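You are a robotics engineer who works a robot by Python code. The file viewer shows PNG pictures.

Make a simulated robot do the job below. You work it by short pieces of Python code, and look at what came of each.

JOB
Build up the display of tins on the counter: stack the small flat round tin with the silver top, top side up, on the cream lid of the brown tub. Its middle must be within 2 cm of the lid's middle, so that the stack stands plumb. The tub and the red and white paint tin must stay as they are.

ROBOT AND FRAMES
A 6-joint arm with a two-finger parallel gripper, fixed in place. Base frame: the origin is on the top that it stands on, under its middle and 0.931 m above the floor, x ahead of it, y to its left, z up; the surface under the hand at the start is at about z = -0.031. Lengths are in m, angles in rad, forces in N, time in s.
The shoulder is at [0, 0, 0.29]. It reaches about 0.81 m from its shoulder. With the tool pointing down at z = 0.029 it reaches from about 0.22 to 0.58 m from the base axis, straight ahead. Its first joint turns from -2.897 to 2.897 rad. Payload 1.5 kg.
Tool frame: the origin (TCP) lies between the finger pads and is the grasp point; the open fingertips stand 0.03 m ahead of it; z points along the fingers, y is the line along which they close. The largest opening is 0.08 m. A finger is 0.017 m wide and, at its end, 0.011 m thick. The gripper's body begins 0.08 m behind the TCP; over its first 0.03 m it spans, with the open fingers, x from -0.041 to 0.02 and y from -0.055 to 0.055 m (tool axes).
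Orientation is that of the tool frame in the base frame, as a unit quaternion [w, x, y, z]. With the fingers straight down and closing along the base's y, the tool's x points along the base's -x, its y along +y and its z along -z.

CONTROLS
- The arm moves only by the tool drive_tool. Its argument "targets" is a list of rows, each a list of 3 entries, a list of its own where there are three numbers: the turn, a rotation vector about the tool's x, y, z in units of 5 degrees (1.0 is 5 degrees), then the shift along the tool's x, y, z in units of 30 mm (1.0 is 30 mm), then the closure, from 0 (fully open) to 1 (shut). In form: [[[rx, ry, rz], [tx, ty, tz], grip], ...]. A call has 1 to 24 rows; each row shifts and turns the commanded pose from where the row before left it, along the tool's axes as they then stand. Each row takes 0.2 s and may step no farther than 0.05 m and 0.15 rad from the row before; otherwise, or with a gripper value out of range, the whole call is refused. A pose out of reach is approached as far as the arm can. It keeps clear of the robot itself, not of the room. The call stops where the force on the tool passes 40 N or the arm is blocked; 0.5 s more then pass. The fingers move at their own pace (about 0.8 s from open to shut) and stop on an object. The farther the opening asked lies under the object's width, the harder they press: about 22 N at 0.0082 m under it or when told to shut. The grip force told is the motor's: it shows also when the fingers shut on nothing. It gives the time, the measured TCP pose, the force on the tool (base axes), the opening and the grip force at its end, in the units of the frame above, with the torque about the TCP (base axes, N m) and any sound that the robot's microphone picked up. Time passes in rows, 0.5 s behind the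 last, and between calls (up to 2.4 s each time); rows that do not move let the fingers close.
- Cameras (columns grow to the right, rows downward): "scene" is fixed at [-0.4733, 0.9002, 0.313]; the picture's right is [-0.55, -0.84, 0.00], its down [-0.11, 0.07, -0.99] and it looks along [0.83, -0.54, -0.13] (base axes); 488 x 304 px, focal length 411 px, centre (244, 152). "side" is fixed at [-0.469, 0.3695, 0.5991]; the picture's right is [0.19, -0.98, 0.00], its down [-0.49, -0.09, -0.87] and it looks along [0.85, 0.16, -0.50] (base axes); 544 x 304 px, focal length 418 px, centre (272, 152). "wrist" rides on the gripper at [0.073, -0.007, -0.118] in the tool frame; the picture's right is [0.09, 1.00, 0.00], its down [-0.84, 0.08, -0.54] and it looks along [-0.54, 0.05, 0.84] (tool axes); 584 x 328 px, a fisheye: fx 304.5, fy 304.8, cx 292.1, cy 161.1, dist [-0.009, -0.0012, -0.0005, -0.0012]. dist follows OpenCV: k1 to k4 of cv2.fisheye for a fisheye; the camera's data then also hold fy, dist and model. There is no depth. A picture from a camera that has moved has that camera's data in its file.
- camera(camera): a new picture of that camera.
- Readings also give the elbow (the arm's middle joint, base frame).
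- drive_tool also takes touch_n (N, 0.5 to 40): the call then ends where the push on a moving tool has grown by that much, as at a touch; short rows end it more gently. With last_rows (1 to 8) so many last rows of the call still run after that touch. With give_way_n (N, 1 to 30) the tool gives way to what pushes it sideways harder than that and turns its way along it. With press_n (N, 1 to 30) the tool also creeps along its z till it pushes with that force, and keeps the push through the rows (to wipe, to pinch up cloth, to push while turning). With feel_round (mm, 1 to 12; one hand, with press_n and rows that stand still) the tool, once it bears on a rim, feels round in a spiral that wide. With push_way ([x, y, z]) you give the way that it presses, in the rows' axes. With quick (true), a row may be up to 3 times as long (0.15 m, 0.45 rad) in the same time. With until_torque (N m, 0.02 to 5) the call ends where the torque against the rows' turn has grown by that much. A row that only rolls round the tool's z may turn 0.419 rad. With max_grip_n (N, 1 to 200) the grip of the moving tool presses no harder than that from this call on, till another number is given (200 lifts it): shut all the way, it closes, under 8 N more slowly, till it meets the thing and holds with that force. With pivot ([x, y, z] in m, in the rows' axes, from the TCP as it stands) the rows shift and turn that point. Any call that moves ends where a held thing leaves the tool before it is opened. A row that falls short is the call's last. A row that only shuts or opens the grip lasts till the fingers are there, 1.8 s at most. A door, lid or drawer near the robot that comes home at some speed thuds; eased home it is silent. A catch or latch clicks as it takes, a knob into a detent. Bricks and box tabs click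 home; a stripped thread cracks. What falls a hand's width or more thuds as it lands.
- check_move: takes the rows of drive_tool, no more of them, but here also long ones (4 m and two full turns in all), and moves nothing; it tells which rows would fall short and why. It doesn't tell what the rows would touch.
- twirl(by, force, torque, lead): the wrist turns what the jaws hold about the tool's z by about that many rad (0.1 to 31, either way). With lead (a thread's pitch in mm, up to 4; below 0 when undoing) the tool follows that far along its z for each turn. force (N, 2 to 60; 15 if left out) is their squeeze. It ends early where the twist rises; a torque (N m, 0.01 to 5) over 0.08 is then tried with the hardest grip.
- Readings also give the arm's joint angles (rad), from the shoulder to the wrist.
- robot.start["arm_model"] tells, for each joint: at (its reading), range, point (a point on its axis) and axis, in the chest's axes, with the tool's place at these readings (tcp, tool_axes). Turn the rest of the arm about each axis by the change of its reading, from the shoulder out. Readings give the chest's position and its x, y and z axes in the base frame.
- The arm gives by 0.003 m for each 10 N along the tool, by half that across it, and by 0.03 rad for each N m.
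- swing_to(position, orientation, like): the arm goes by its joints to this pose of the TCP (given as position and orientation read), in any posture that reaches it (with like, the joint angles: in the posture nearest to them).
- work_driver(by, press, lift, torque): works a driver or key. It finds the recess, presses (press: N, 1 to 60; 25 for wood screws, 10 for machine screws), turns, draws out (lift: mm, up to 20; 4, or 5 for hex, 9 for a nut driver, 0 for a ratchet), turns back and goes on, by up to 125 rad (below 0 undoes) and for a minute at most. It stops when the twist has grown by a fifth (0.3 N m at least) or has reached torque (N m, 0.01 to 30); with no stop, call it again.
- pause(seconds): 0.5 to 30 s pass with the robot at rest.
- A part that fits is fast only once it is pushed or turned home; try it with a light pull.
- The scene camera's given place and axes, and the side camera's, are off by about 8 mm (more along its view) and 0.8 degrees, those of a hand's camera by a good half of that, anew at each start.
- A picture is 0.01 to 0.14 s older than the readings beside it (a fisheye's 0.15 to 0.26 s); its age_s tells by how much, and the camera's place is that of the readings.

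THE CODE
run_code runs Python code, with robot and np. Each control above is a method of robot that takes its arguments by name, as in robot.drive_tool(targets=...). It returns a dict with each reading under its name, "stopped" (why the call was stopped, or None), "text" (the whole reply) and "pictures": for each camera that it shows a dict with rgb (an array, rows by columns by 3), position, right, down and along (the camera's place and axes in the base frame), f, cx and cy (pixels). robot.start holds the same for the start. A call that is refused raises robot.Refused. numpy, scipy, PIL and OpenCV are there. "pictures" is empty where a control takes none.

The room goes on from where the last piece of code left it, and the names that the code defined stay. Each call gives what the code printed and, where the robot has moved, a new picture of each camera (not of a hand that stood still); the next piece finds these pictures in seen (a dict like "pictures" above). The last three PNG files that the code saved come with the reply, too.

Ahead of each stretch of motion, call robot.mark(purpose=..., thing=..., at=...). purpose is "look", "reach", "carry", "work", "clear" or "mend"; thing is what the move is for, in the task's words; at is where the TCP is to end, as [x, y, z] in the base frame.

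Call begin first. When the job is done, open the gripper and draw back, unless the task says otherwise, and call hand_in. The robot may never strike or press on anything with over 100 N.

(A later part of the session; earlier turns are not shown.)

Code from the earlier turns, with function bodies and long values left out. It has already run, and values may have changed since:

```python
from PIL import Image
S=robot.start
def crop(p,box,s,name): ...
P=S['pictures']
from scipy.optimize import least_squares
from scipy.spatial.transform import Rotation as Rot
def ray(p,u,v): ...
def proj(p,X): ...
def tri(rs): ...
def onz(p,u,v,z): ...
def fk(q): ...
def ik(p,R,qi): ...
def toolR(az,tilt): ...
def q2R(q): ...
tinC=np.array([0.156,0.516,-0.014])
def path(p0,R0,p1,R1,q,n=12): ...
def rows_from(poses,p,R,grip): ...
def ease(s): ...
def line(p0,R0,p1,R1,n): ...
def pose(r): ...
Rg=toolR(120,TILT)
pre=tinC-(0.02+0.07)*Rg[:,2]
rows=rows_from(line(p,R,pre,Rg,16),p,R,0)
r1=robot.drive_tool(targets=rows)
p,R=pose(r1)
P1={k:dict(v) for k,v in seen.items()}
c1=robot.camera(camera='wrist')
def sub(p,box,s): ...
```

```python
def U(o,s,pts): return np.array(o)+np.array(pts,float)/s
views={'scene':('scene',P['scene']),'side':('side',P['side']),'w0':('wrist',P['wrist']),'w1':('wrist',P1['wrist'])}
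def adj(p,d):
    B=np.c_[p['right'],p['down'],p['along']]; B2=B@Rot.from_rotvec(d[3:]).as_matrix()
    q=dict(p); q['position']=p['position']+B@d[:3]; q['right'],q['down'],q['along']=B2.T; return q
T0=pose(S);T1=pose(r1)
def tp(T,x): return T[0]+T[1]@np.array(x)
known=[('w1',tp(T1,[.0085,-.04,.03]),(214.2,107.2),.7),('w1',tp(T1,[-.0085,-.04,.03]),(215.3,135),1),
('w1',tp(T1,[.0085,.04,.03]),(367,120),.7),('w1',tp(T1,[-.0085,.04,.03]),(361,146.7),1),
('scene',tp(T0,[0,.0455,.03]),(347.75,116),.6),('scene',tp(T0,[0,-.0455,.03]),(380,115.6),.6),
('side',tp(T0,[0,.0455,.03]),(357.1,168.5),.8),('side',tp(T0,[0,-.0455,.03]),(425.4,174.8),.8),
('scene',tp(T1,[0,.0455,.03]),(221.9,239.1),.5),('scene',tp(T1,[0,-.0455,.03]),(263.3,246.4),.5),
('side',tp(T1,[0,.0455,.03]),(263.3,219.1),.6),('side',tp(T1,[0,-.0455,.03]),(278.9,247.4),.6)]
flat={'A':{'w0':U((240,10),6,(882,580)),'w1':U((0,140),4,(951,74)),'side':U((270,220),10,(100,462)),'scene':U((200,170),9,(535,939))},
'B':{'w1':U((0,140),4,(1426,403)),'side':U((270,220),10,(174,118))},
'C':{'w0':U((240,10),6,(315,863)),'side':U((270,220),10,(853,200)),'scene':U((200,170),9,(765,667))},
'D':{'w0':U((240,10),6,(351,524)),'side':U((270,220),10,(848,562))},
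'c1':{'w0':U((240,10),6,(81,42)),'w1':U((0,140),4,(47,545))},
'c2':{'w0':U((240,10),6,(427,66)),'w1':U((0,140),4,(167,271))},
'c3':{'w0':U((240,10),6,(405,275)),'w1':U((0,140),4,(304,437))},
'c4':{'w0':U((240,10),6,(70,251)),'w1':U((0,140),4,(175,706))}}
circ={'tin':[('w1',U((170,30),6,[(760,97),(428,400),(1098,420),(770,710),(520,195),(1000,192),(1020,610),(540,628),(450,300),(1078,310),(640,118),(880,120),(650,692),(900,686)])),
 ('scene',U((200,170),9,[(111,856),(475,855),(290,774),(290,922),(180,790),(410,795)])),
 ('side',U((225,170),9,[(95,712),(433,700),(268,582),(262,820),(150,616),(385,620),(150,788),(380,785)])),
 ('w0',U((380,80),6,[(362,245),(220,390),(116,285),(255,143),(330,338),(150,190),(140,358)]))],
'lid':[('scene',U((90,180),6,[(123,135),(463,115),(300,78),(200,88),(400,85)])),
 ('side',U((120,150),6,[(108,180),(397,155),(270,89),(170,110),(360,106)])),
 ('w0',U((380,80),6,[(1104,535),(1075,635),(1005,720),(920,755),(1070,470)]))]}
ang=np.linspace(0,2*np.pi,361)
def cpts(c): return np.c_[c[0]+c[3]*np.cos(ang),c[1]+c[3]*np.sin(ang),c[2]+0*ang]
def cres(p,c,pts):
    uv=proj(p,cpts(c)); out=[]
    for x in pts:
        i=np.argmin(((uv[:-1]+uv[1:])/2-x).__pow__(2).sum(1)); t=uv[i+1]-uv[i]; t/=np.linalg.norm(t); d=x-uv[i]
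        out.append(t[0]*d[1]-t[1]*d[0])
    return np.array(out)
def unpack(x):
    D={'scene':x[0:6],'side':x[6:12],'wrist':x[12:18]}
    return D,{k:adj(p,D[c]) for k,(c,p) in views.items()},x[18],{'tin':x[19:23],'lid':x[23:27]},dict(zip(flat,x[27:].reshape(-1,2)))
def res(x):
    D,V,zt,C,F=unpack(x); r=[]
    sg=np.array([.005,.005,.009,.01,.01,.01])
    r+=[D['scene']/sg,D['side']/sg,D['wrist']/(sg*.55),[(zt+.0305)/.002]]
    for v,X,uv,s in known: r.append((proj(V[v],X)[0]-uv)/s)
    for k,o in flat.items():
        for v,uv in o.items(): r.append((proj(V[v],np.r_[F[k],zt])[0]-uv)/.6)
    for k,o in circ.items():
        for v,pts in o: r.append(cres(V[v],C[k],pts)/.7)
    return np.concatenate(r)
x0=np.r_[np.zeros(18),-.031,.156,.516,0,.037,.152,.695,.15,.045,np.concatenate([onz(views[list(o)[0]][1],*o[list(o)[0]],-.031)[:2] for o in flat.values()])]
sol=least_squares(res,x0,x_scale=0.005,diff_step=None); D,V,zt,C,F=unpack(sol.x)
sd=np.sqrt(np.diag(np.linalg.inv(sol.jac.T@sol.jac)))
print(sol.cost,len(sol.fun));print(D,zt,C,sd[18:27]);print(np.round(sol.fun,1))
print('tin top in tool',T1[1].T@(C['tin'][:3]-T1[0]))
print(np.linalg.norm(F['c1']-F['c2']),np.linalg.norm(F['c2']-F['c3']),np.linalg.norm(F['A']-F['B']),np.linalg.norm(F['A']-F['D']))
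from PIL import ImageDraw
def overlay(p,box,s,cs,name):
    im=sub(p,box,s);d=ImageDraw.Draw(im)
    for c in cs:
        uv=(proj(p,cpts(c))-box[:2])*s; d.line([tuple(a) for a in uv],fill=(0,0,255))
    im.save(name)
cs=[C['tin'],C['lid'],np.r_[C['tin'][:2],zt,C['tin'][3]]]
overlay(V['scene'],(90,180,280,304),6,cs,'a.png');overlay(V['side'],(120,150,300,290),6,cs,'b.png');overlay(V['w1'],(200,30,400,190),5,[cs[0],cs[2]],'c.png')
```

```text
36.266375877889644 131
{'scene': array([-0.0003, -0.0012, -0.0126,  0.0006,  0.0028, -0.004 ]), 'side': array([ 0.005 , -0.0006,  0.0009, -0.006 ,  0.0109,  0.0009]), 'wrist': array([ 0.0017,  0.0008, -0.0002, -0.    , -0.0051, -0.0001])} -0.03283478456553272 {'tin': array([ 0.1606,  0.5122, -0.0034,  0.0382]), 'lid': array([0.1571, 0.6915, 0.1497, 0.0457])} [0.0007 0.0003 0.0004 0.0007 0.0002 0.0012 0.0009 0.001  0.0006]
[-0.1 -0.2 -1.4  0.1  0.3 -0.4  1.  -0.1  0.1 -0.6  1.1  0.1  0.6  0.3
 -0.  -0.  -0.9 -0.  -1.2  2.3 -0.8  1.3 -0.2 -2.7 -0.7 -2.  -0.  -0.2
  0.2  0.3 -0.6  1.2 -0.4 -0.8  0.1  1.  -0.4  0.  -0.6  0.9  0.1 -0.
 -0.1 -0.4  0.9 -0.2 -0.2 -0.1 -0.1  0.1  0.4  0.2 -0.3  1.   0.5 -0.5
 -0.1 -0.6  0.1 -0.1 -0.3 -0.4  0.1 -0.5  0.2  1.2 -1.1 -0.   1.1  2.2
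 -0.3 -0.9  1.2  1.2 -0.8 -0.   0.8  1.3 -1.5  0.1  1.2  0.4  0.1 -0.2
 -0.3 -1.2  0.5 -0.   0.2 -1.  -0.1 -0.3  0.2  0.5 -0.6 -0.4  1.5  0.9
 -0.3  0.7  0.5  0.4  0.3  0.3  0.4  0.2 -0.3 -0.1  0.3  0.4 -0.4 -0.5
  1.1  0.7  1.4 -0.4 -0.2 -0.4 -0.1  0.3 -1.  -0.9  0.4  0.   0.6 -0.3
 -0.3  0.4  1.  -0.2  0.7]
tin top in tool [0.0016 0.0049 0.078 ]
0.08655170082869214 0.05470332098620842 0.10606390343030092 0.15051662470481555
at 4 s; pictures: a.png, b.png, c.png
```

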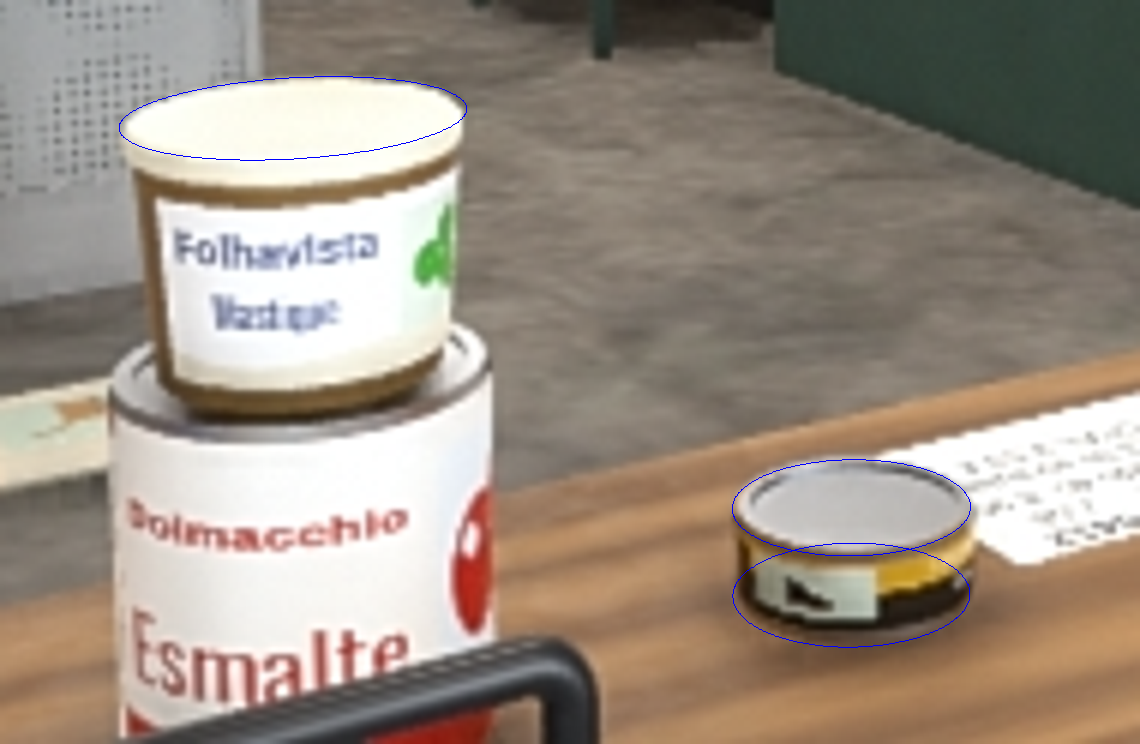

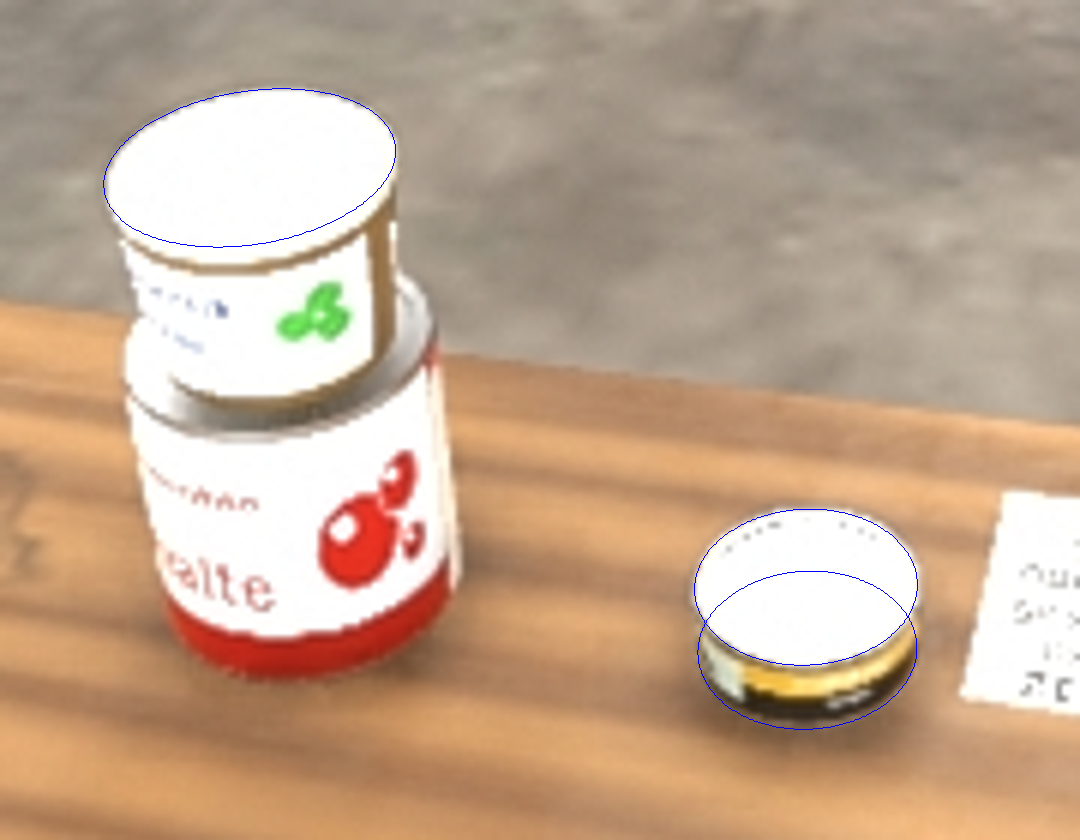

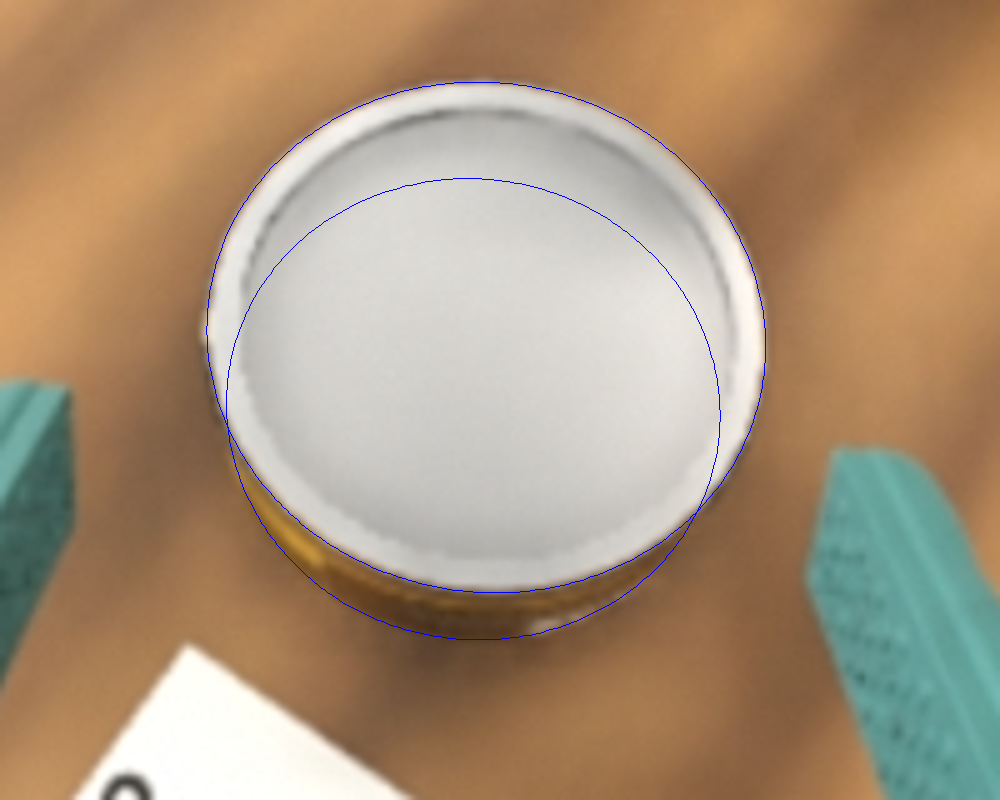

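```python
tinC=np.array([0.1607,0.5118,-0.0135]); G=tinC-0.0195*Rg[:,2]
p,R=pose(r1)
mid=G-0.028*Rg[:,2]
print(R.T@(mid-p))
r2=robot.drive_tool(targets=rows_from(line(p,R,mid,R,5),p,R,0)); print(r2['text'])
w=robot.camera(camera='wrist')['pictures']['wrist']
crop(w,(170,30,420,210),6,'a.png')
```

```text
[-0.0055  0.0046  0.0375]
t: 5.0
position: [0.1778, 0.4832, 0.0203]
orientation: [-0.327, 0.464, 0.802, 0.186]
contact_force: [-0.3, 0.4, -0.6]
ft_torque: [-0.03, -0.04, -0.03]
opening: 0.08
finger_force: 0.1
joint angles: [-0.934, 1.047, 0.0, 1.609, 1.215, 0.819, 0.518]
elbow: [0.1644, 0.2196, 0.4146]
joints allow a turn about the tool's z of: [2.443, -3.491]
chest position: [-0.0008, 0.0, 0.2908]
chest axes: [[1.0, 0.0, 0.0], [0.0, 1.0, 0.0], [0.0, 0.0, 1.0]]
at 5 s; pictures: scene, wrist, side, a.png
```

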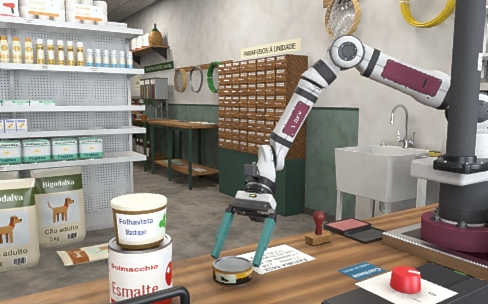

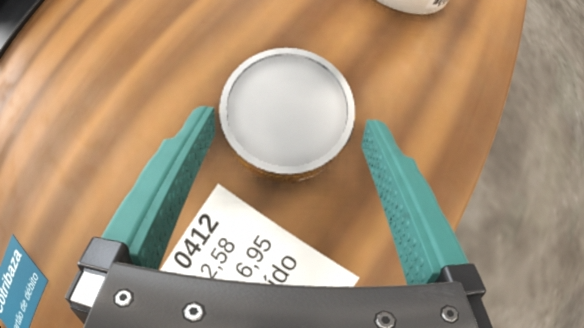

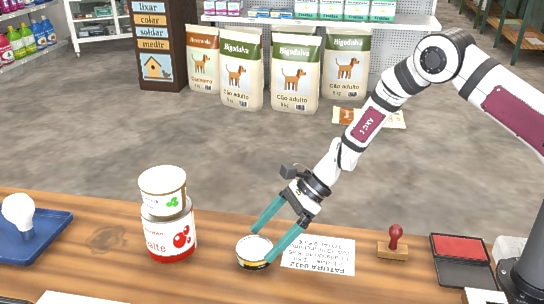

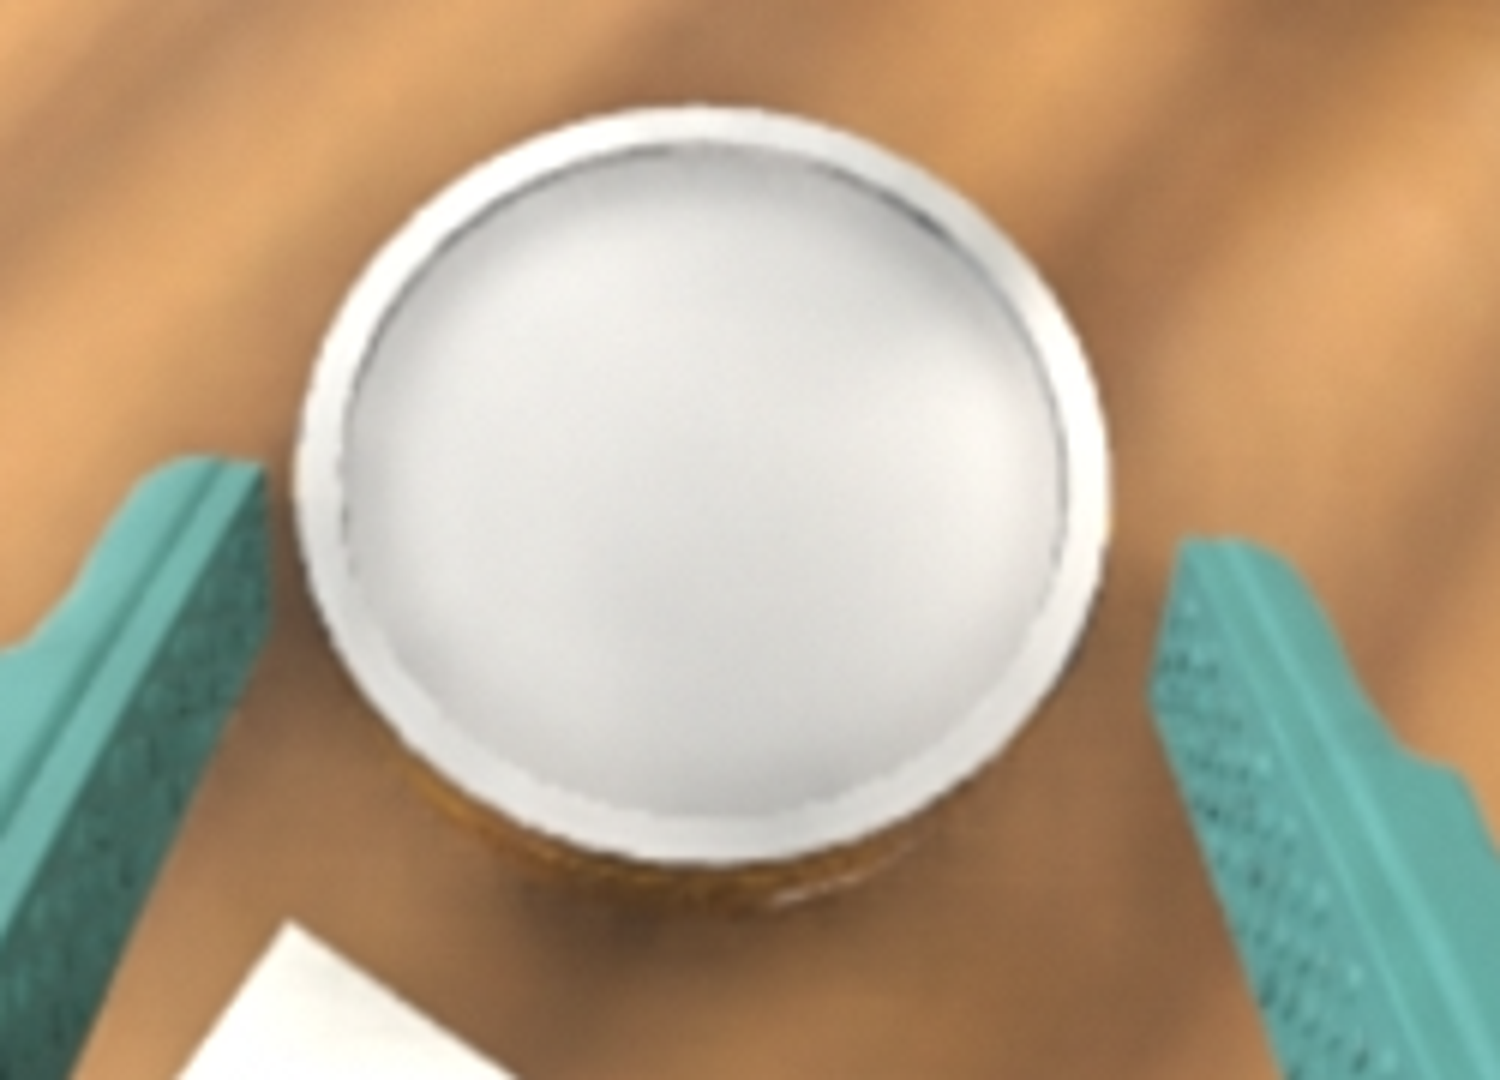

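```python
pts2=U((170,30),6,[(295,480),(1112,500),(700,103),(710,864),(410,222),(990,220),(1000,748),(410,748)])
w2=adj(w,D['wrist'])
T2=pose(r2)
for rad in (0.0375,0.038,0.0385):
    s=least_squares(lambda c:cres(w2,np.r_[c,rad],pts2),C['tin'][:3]); 
    # fingertip midpoint from rays, 0.08 apart along tool y
    o,d1=ray(w2,214.2,107.2);_,d2=ray(w2,367,120)
    ab=np.linalg.lstsq(np.c_[-d1,d2],0.08*T2[1][:,1],rcond=None)[0]; m=o+(ab[0]*d1+ab[1]*d2)/2
    print(rad,s.x,s.cost,T2[1].T@(s.x-T2[0]),T2[1].T@(m-T2[0]),T2[1].T@(s.x-m))
for ww,T in ((P['wrist'],T0),(P1['wrist'],T1),(w,T2)): print(T[1].T@(ww['position']-T[0]),T[1].T@ww['along'])
crop(seen['scene'],(200,200,290,295),10,'b.png')
crop(seen['side'],(225,190,315,280),10,'c.png')
```

```text
0.0375 [ 0.1601  0.5093 -0.0015] 0.32186208175896047 [ 0.0074 -0.0022  0.0376] [ 0.0083 -0.0003  0.0266] [-0.0009 -0.0019  0.0109]
0.038 [ 0.1597  0.51   -0.0035] 0.32186208175894954 [ 0.0066 -0.0022  0.0396] [ 0.0083 -0.0003  0.0266] [-0.0017 -0.0018  0.013 ]
0.0385 [ 0.1593  0.5108 -0.0056] 0.32186208175892067 [ 0.0057 -0.0021  0.0417] [ 0.0083 -0.0003  0.0266] [-0.0026 -0.0018  0.015 ]
[ 0.074  -0.0074 -0.1181] [-0.5368  0.0523  0.8421]
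[ 0.0728 -0.0062 -0.1158] [-0.54    0.0502  0.8403]
[ 0.0713 -0.0068 -0.1156] [-0.54    0.0513  0.8401]
at 5 s; pictures: b.png, c.png
```

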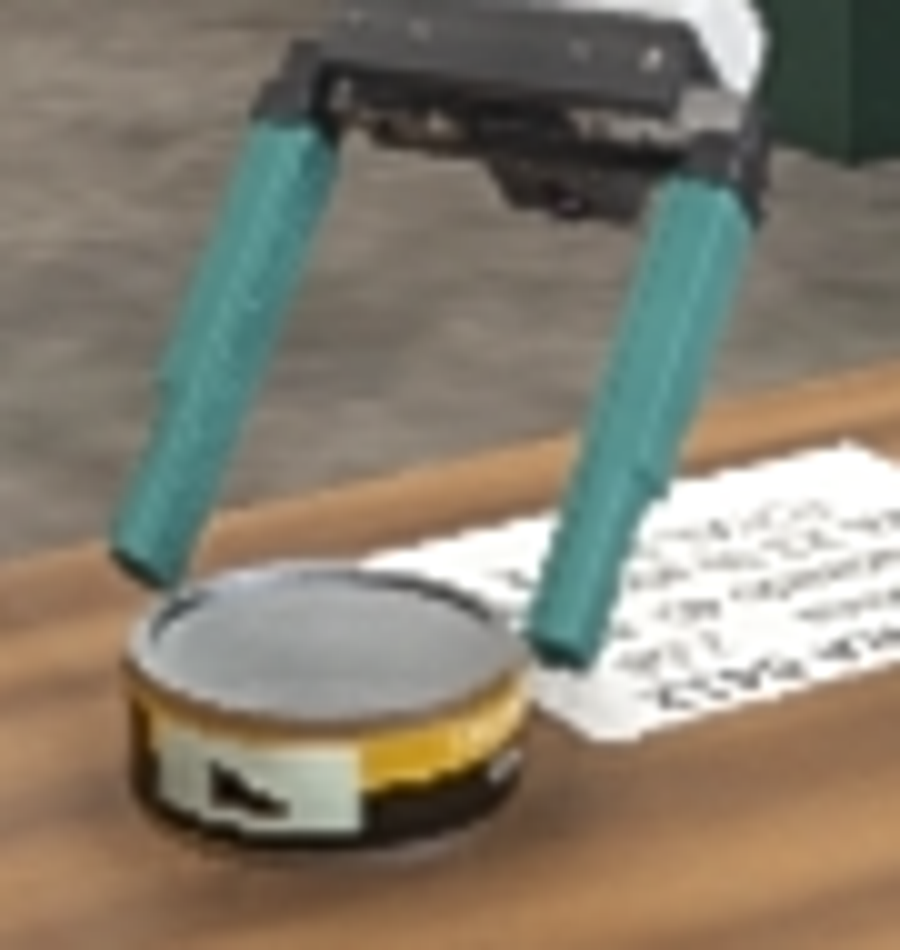

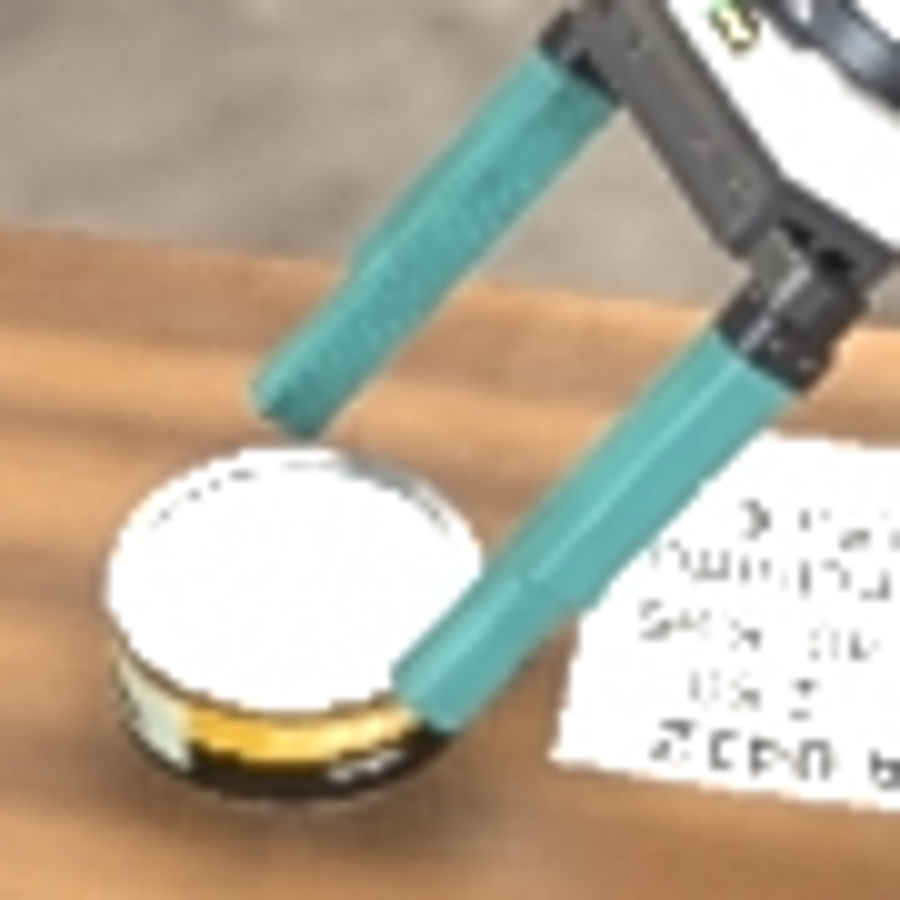

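```python
steps=np.array([[-.0003,-.0009,.0035],[-.0003,-.0008,.0047],[-.0002,0,.0048],[0,0,.0048],[0,0,.0048],[0,0,.0044]])
r3=robot.drive_tool(targets=[[[0,0,0],(s/0.03).tolist(),0] for s in steps],touch_n=4); print(r3['text'],r3['stopped'])
if not r3['stopped']:
    r4=robot.drive_tool(targets=[[[0,0,0],[0,0,0],1]]); print(r4['text'])
w=robot.camera(camera='wrist')['pictures']['wrist']
crop(w,(170,30,420,210),5,'a.png')
crop(robot.camera(camera='scene')['pictures']['scene'],(200,200,290,295),10,'b.png')
crop(robot.camera(camera='side')['pictures']['side'],(225,190,315,280),10,'c.png')
```

```text
t: 6.6
position: [0.1663, 0.4981, 0.0001]
orientation: [-0.327, 0.463, 0.802, 0.187]
contact_force: [-0.5, 0.1, -0.1]
ft_torque: [0.0, 0.01, 0.01]
opening: 0.08
finger_force: 0.0
joint angles: [-0.974, 1.115, 0.0, 1.545, 1.258, 0.798, 0.522]
elbow: [0.1596, 0.2325, 0.3959]
joints allow a turn about the tool's z of: [2.443, -3.491]
chest position: [-0.0008, 0.0, 0.2908]
chest axes: [[1.0, 0.0, 0.0], [0.0, 1.0, 0.0], [0.0, 0.0, 1.0]] None
t: 7.7
position: [0.1663, 0.4981, 0.0001]
orientation: [-0.327, 0.463, 0.802, 0.187]
contact_force: [0.4, -0.5, -0.4]
mean force: [0.13, -0.04, 0.04]
ft_torque: [0.02, 0.0, 0.01]
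opening: 0.0736
finger_force: 21.8
joint angles: [-0.974, 1.115, 0.0, 1.545, 1.26, 0.798, 0.52]
elbow: [0.1596, 0.2325, 0.3959]
joints allow a turn about the tool's z of: [2.443, -3.491]
chest position: [-0.0008, 0.0, 0.2908]
chest axes: [[1.0, 0.0, 0.0], [0.0, 1.0, 0.0], [0.0, 0.0, 1.0]]
at 8 s; pictures: scene, wrist, side, a.png, b.png, c.png
```

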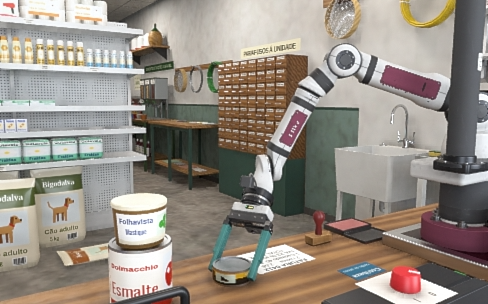

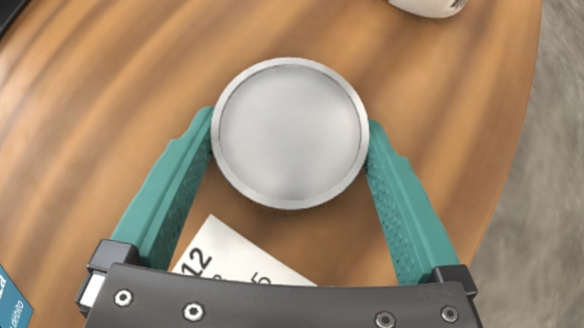

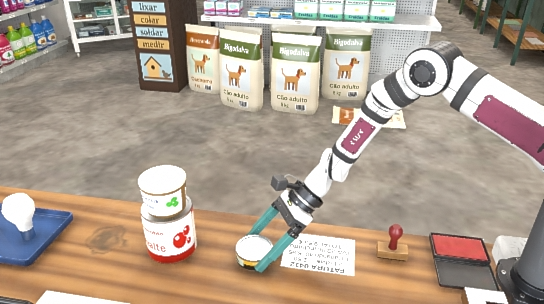

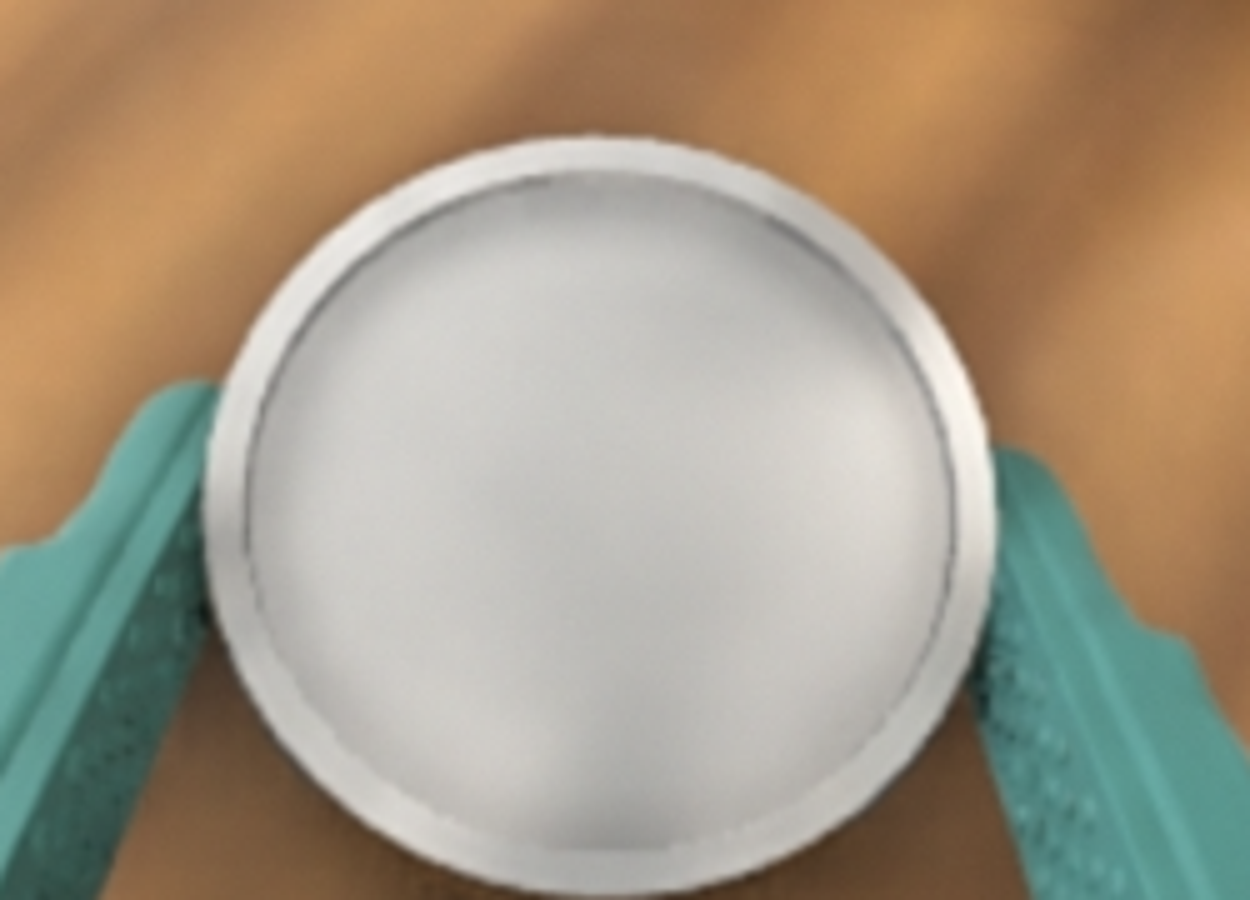

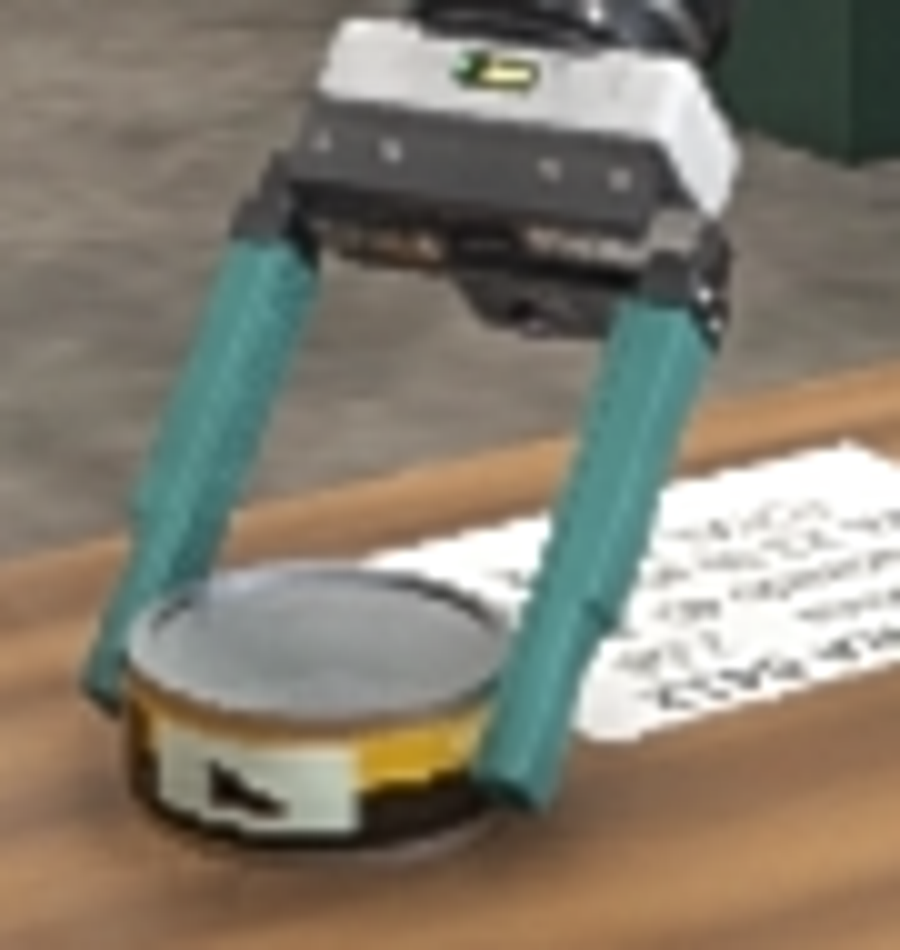

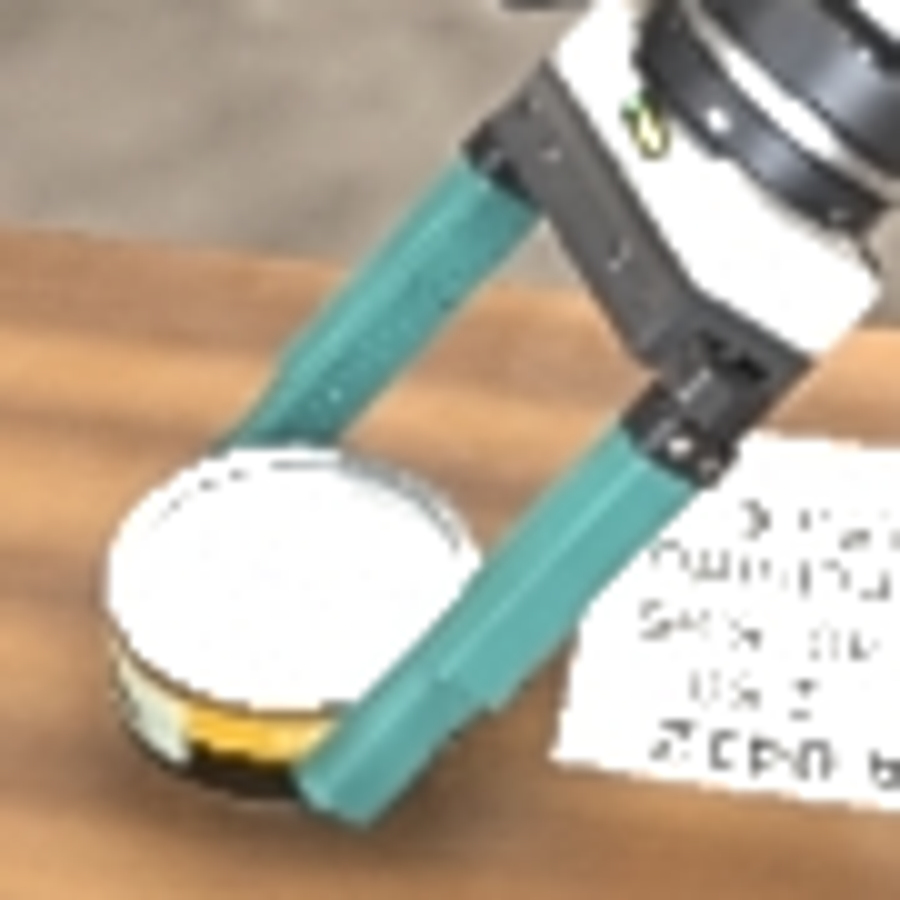

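```python
Wg=w
p,R=pose(r4)
b0=np.array([0.160,0.510,-0.031]); off=R.T@(b0-p)
lidT=np.array([0.157,0.690,0.1505])
b3=lidT+[0,0,0.025]; b1=b0+[0,0,0.23]; b2=b0+(lidT-b0)*[.38,.38,0]+[0,0,0.275]
ss=np.linspace(0,1,400)[:,None]
B=(1-ss)**3*b0+3*(1-ss)**2*ss*b1+3*(1-ss)*ss**2*b2+ss**3*b3
L=np.r_[0,np.cumsum(np.linalg.norm(np.diff(B,axis=0),axis=1))]
hd=np.linalg.norm(B[:,:2]-lidT[:2],axis=1)
clr=np.hypot(np.maximum(hd-0.038-0.052,0),np.maximum(B[:,2]-lidT[2],0)); print('len',L[-1],'min clearance',clr.min(),clr[::40])
n=15;poses=[];q=np.array(r4['joint angles'])
for i in range(1,n+1):
    e=ease(i/n); b=np.array([np.interp(e*L[-1],L,B[:,k]) for k in range(3)])
    Ri=Rot.from_euler('z',np.radians(-26)*e).as_matrix()@R
    poses.append((b-Ri@off,Ri)); q,er=ik(*poses[-1],q); print(b,q,round(er,4))
rows=rows_from(poses,p,R,1)
c=robot.check_move(targets=rows); print(c['text'])
if 'every row is in reach' in c['text'] and clr.min()>0.02:
    robot.mark(purpose="carry",thing="small flat round tin with the silver top",at=(poses[-1][0]-[0,0,0.025]).tolist())
    r5=robot.drive_tool(targets=rows); print(r5['text'],poses[-1][0])
    P5={k:robot.camera(camera=k)['pictures'][k] for k in ('scene','side','wrist')}
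    crop(P5['wrist'],(170,30,420,250),4,'a.png');crop(P5['scene'],(90,130,200,240),9,'b.png');crop(P5['side'],(115,115,225,225),9,'c.png')
```

```text
len 0.36861940895995465 min clearance 0.024999999999999994 [0.09   0.088  0.082  0.0721 0.0596 0.0537 0.0528 0.0541 0.0518 0.0418]
[ 0.16    0.51   -0.0263] [-0.9752  1.1001  0.      1.56    1.2678  0.7932  0.5189] 0.0
[ 0.16    0.5101 -0.0131] [-0.9783  1.0585  0.      1.5912  1.2736  0.7837  0.5394] 0.0
[0.16   0.5107 0.0073] [-0.9836  0.9958  0.      1.6332  1.2767  0.7688  0.5791] 0.0
[0.16   0.5121 0.0336] [-0.992   0.918   0.      1.676   1.2691  0.7488  0.6454] 0.0
[0.1599 0.515  0.0644] [-1.004   0.832   0.      1.7094  1.2423  0.7247  0.7459] 0.0
[0.1598 0.5203 0.0981] [-1.0207  0.7463  0.      1.7231  1.1874  0.6987  0.8868] 0.0
[0.1597 0.5294 0.1331] [-1.0434  0.672   0.      1.7066  1.0972  0.6749  1.0707] 0.0
[0.1594 0.5446 0.1666] [-1.0736  0.6245  0.      1.6484  0.9702  0.6588  1.293 ] 0.0
[0.159  0.5687 0.1931] [-1.1124  0.6254  0.      1.5368  0.8181  0.6537  1.5355] 0.0
[0.1585 0.6006 0.2045] [-1.155   0.6854  0.      1.3836  0.6749  0.653   1.757 ] 0.0
[0.158  0.6312 0.2018] [-1.1917  0.7746  0.      1.2293  0.5608  0.6516  1.9324] 0.0
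[0.1576 0.6561 0.1933] [-1.2195  0.8643  0.      1.091   0.4673  0.655   2.0692] 0.0
[0.1573 0.6745 0.1844] [-1.2391  0.9415  0.      0.9743  0.3916  0.6655  2.1717] 0.0
[0.1571 0.686  0.1779] [-1.251   0.9961  0.      0.8909  0.3396  0.6786  2.237 ] 0.0
[0.157  0.69   0.1755] [-1.255   1.0167  0.      0.859   0.3203  0.6848  2.26  ] 0.0
every row is in reach
t: 11.2
position: [0.1584, 0.6779, 0.2064]
orientation: [-0.276, 0.633, 0.676, 0.256]
contact_force: [-0.9, 0.3, -1.0]
ft_torque: [0.0, -0.03, 0.01]
opening: 0.0736
finger_force: 22.4
joint angles: [-1.257, 1.026, 0.0, 0.838, 0.304, 0.698, 2.274]
elbow: [0.0832, 0.2597, 0.4195]
joints allow a turn about the tool's z of: [0.698, -5.236]
chest position: [-0.0008, 0.0, 0.2908]
chest axes: [[1.0, 0.0, 0.0], [0.0, 1.0, 0.0], [0.0, 0.0, 1.0]] [0.1574 0.6765 0.2066]
at 11 s; pictures: scene, wrist, side, a.png, b.png, c.png
```

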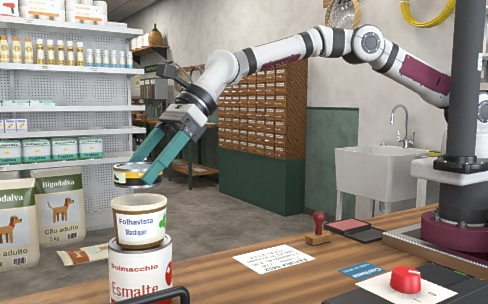

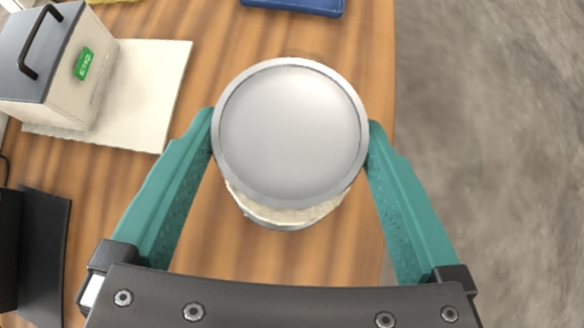

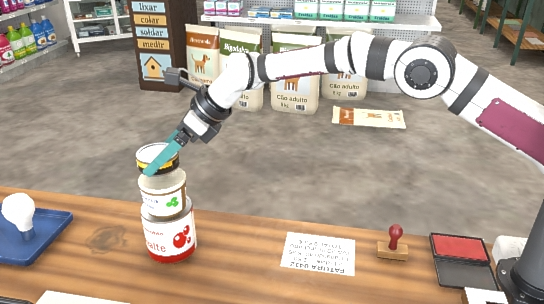

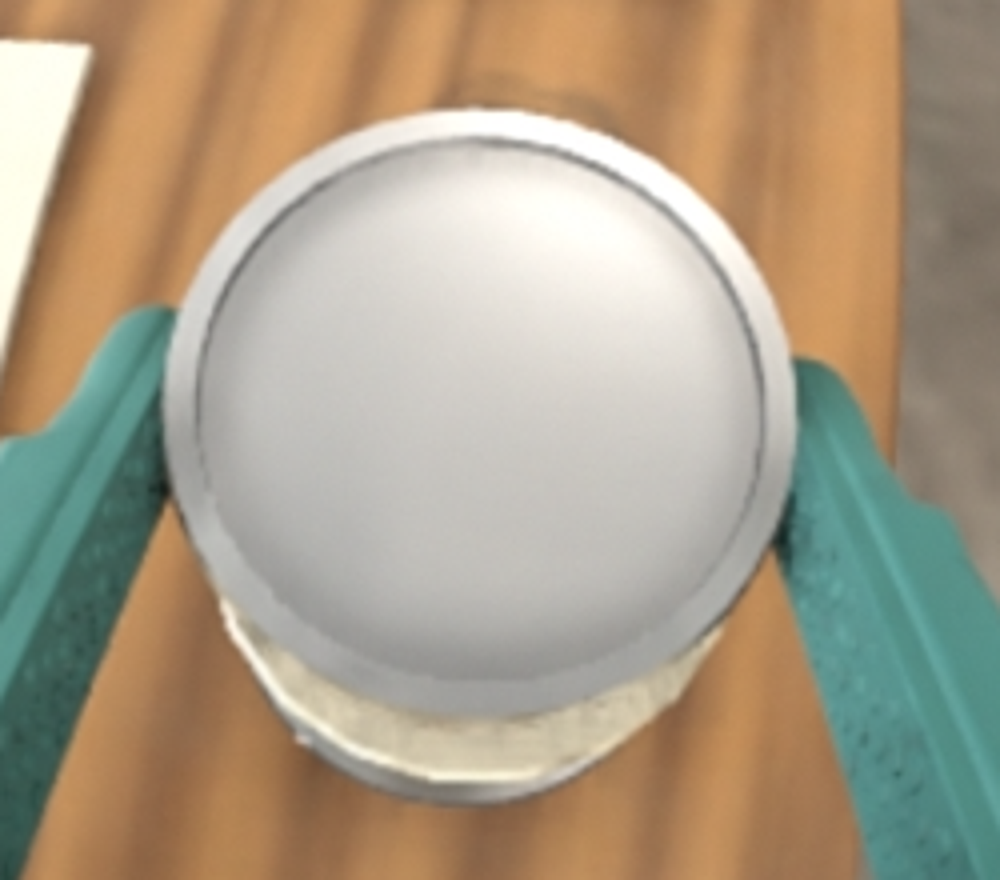

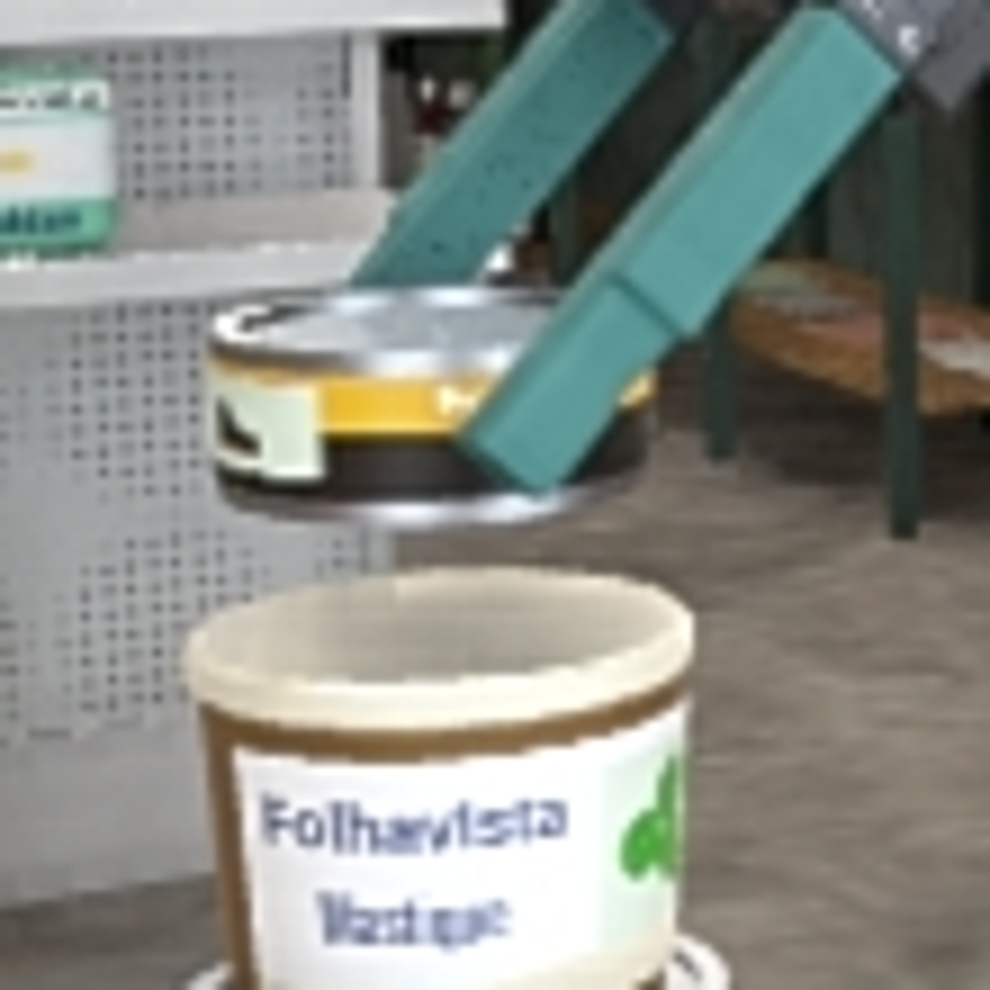

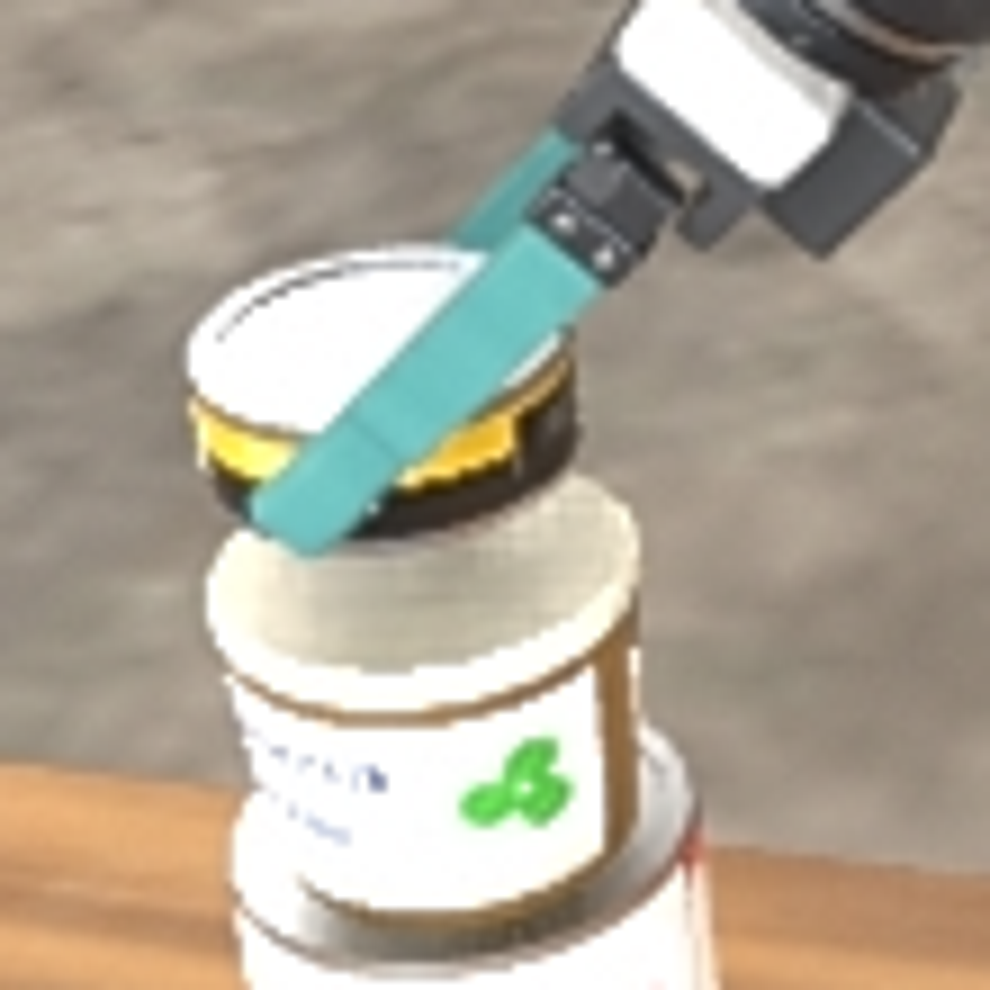

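```python
V5={k:adj(P5[k],D[k]) for k in P5}; p,R=pose(r5)
tp5=U((170,30),4,[(163,400),(798,420),(490,107),(475,717),(258,195),(710,200),(700,635),(255,630)])
s=least_squares(lambda c:cres(V5['wrist'],np.r_[c,.0377],tp5),[.157,.69,.205]); print('tin',s.x,s.cost); tt=s.x
lp5=U((170,30),4,[(222,610),(262,685),(310,738),(400,778),(490,784),(570,765),(680,695),(722,632)])
s=least_squares(lambda c:cres(V5['wrist'],np.r_[c,.149,.045],lp5),[.157,.69]); print('lid',s.x,s.cost)
cs=[np.r_[tt,.0377],np.r_[tt-[0,0,.029],.0377],C['lid']]
overlay(V5['scene'],(90,130,200,240),9,cs,'a.png');overlay(V5['side'],(115,115,225,225),9,cs,'b.png')
Image.fromarray(np.hstack([np.array(sub(x,(200,45,380,220),4)) for x in (Wg,P5['wrist'])])).save('c.png')
```

```text
tin [0.1576 0.691  0.2069] 1.124829238885124
lid [0.1595 0.6899] 2.2979067059384146
at 11 s; pictures: a.png, b.png, c.png
```

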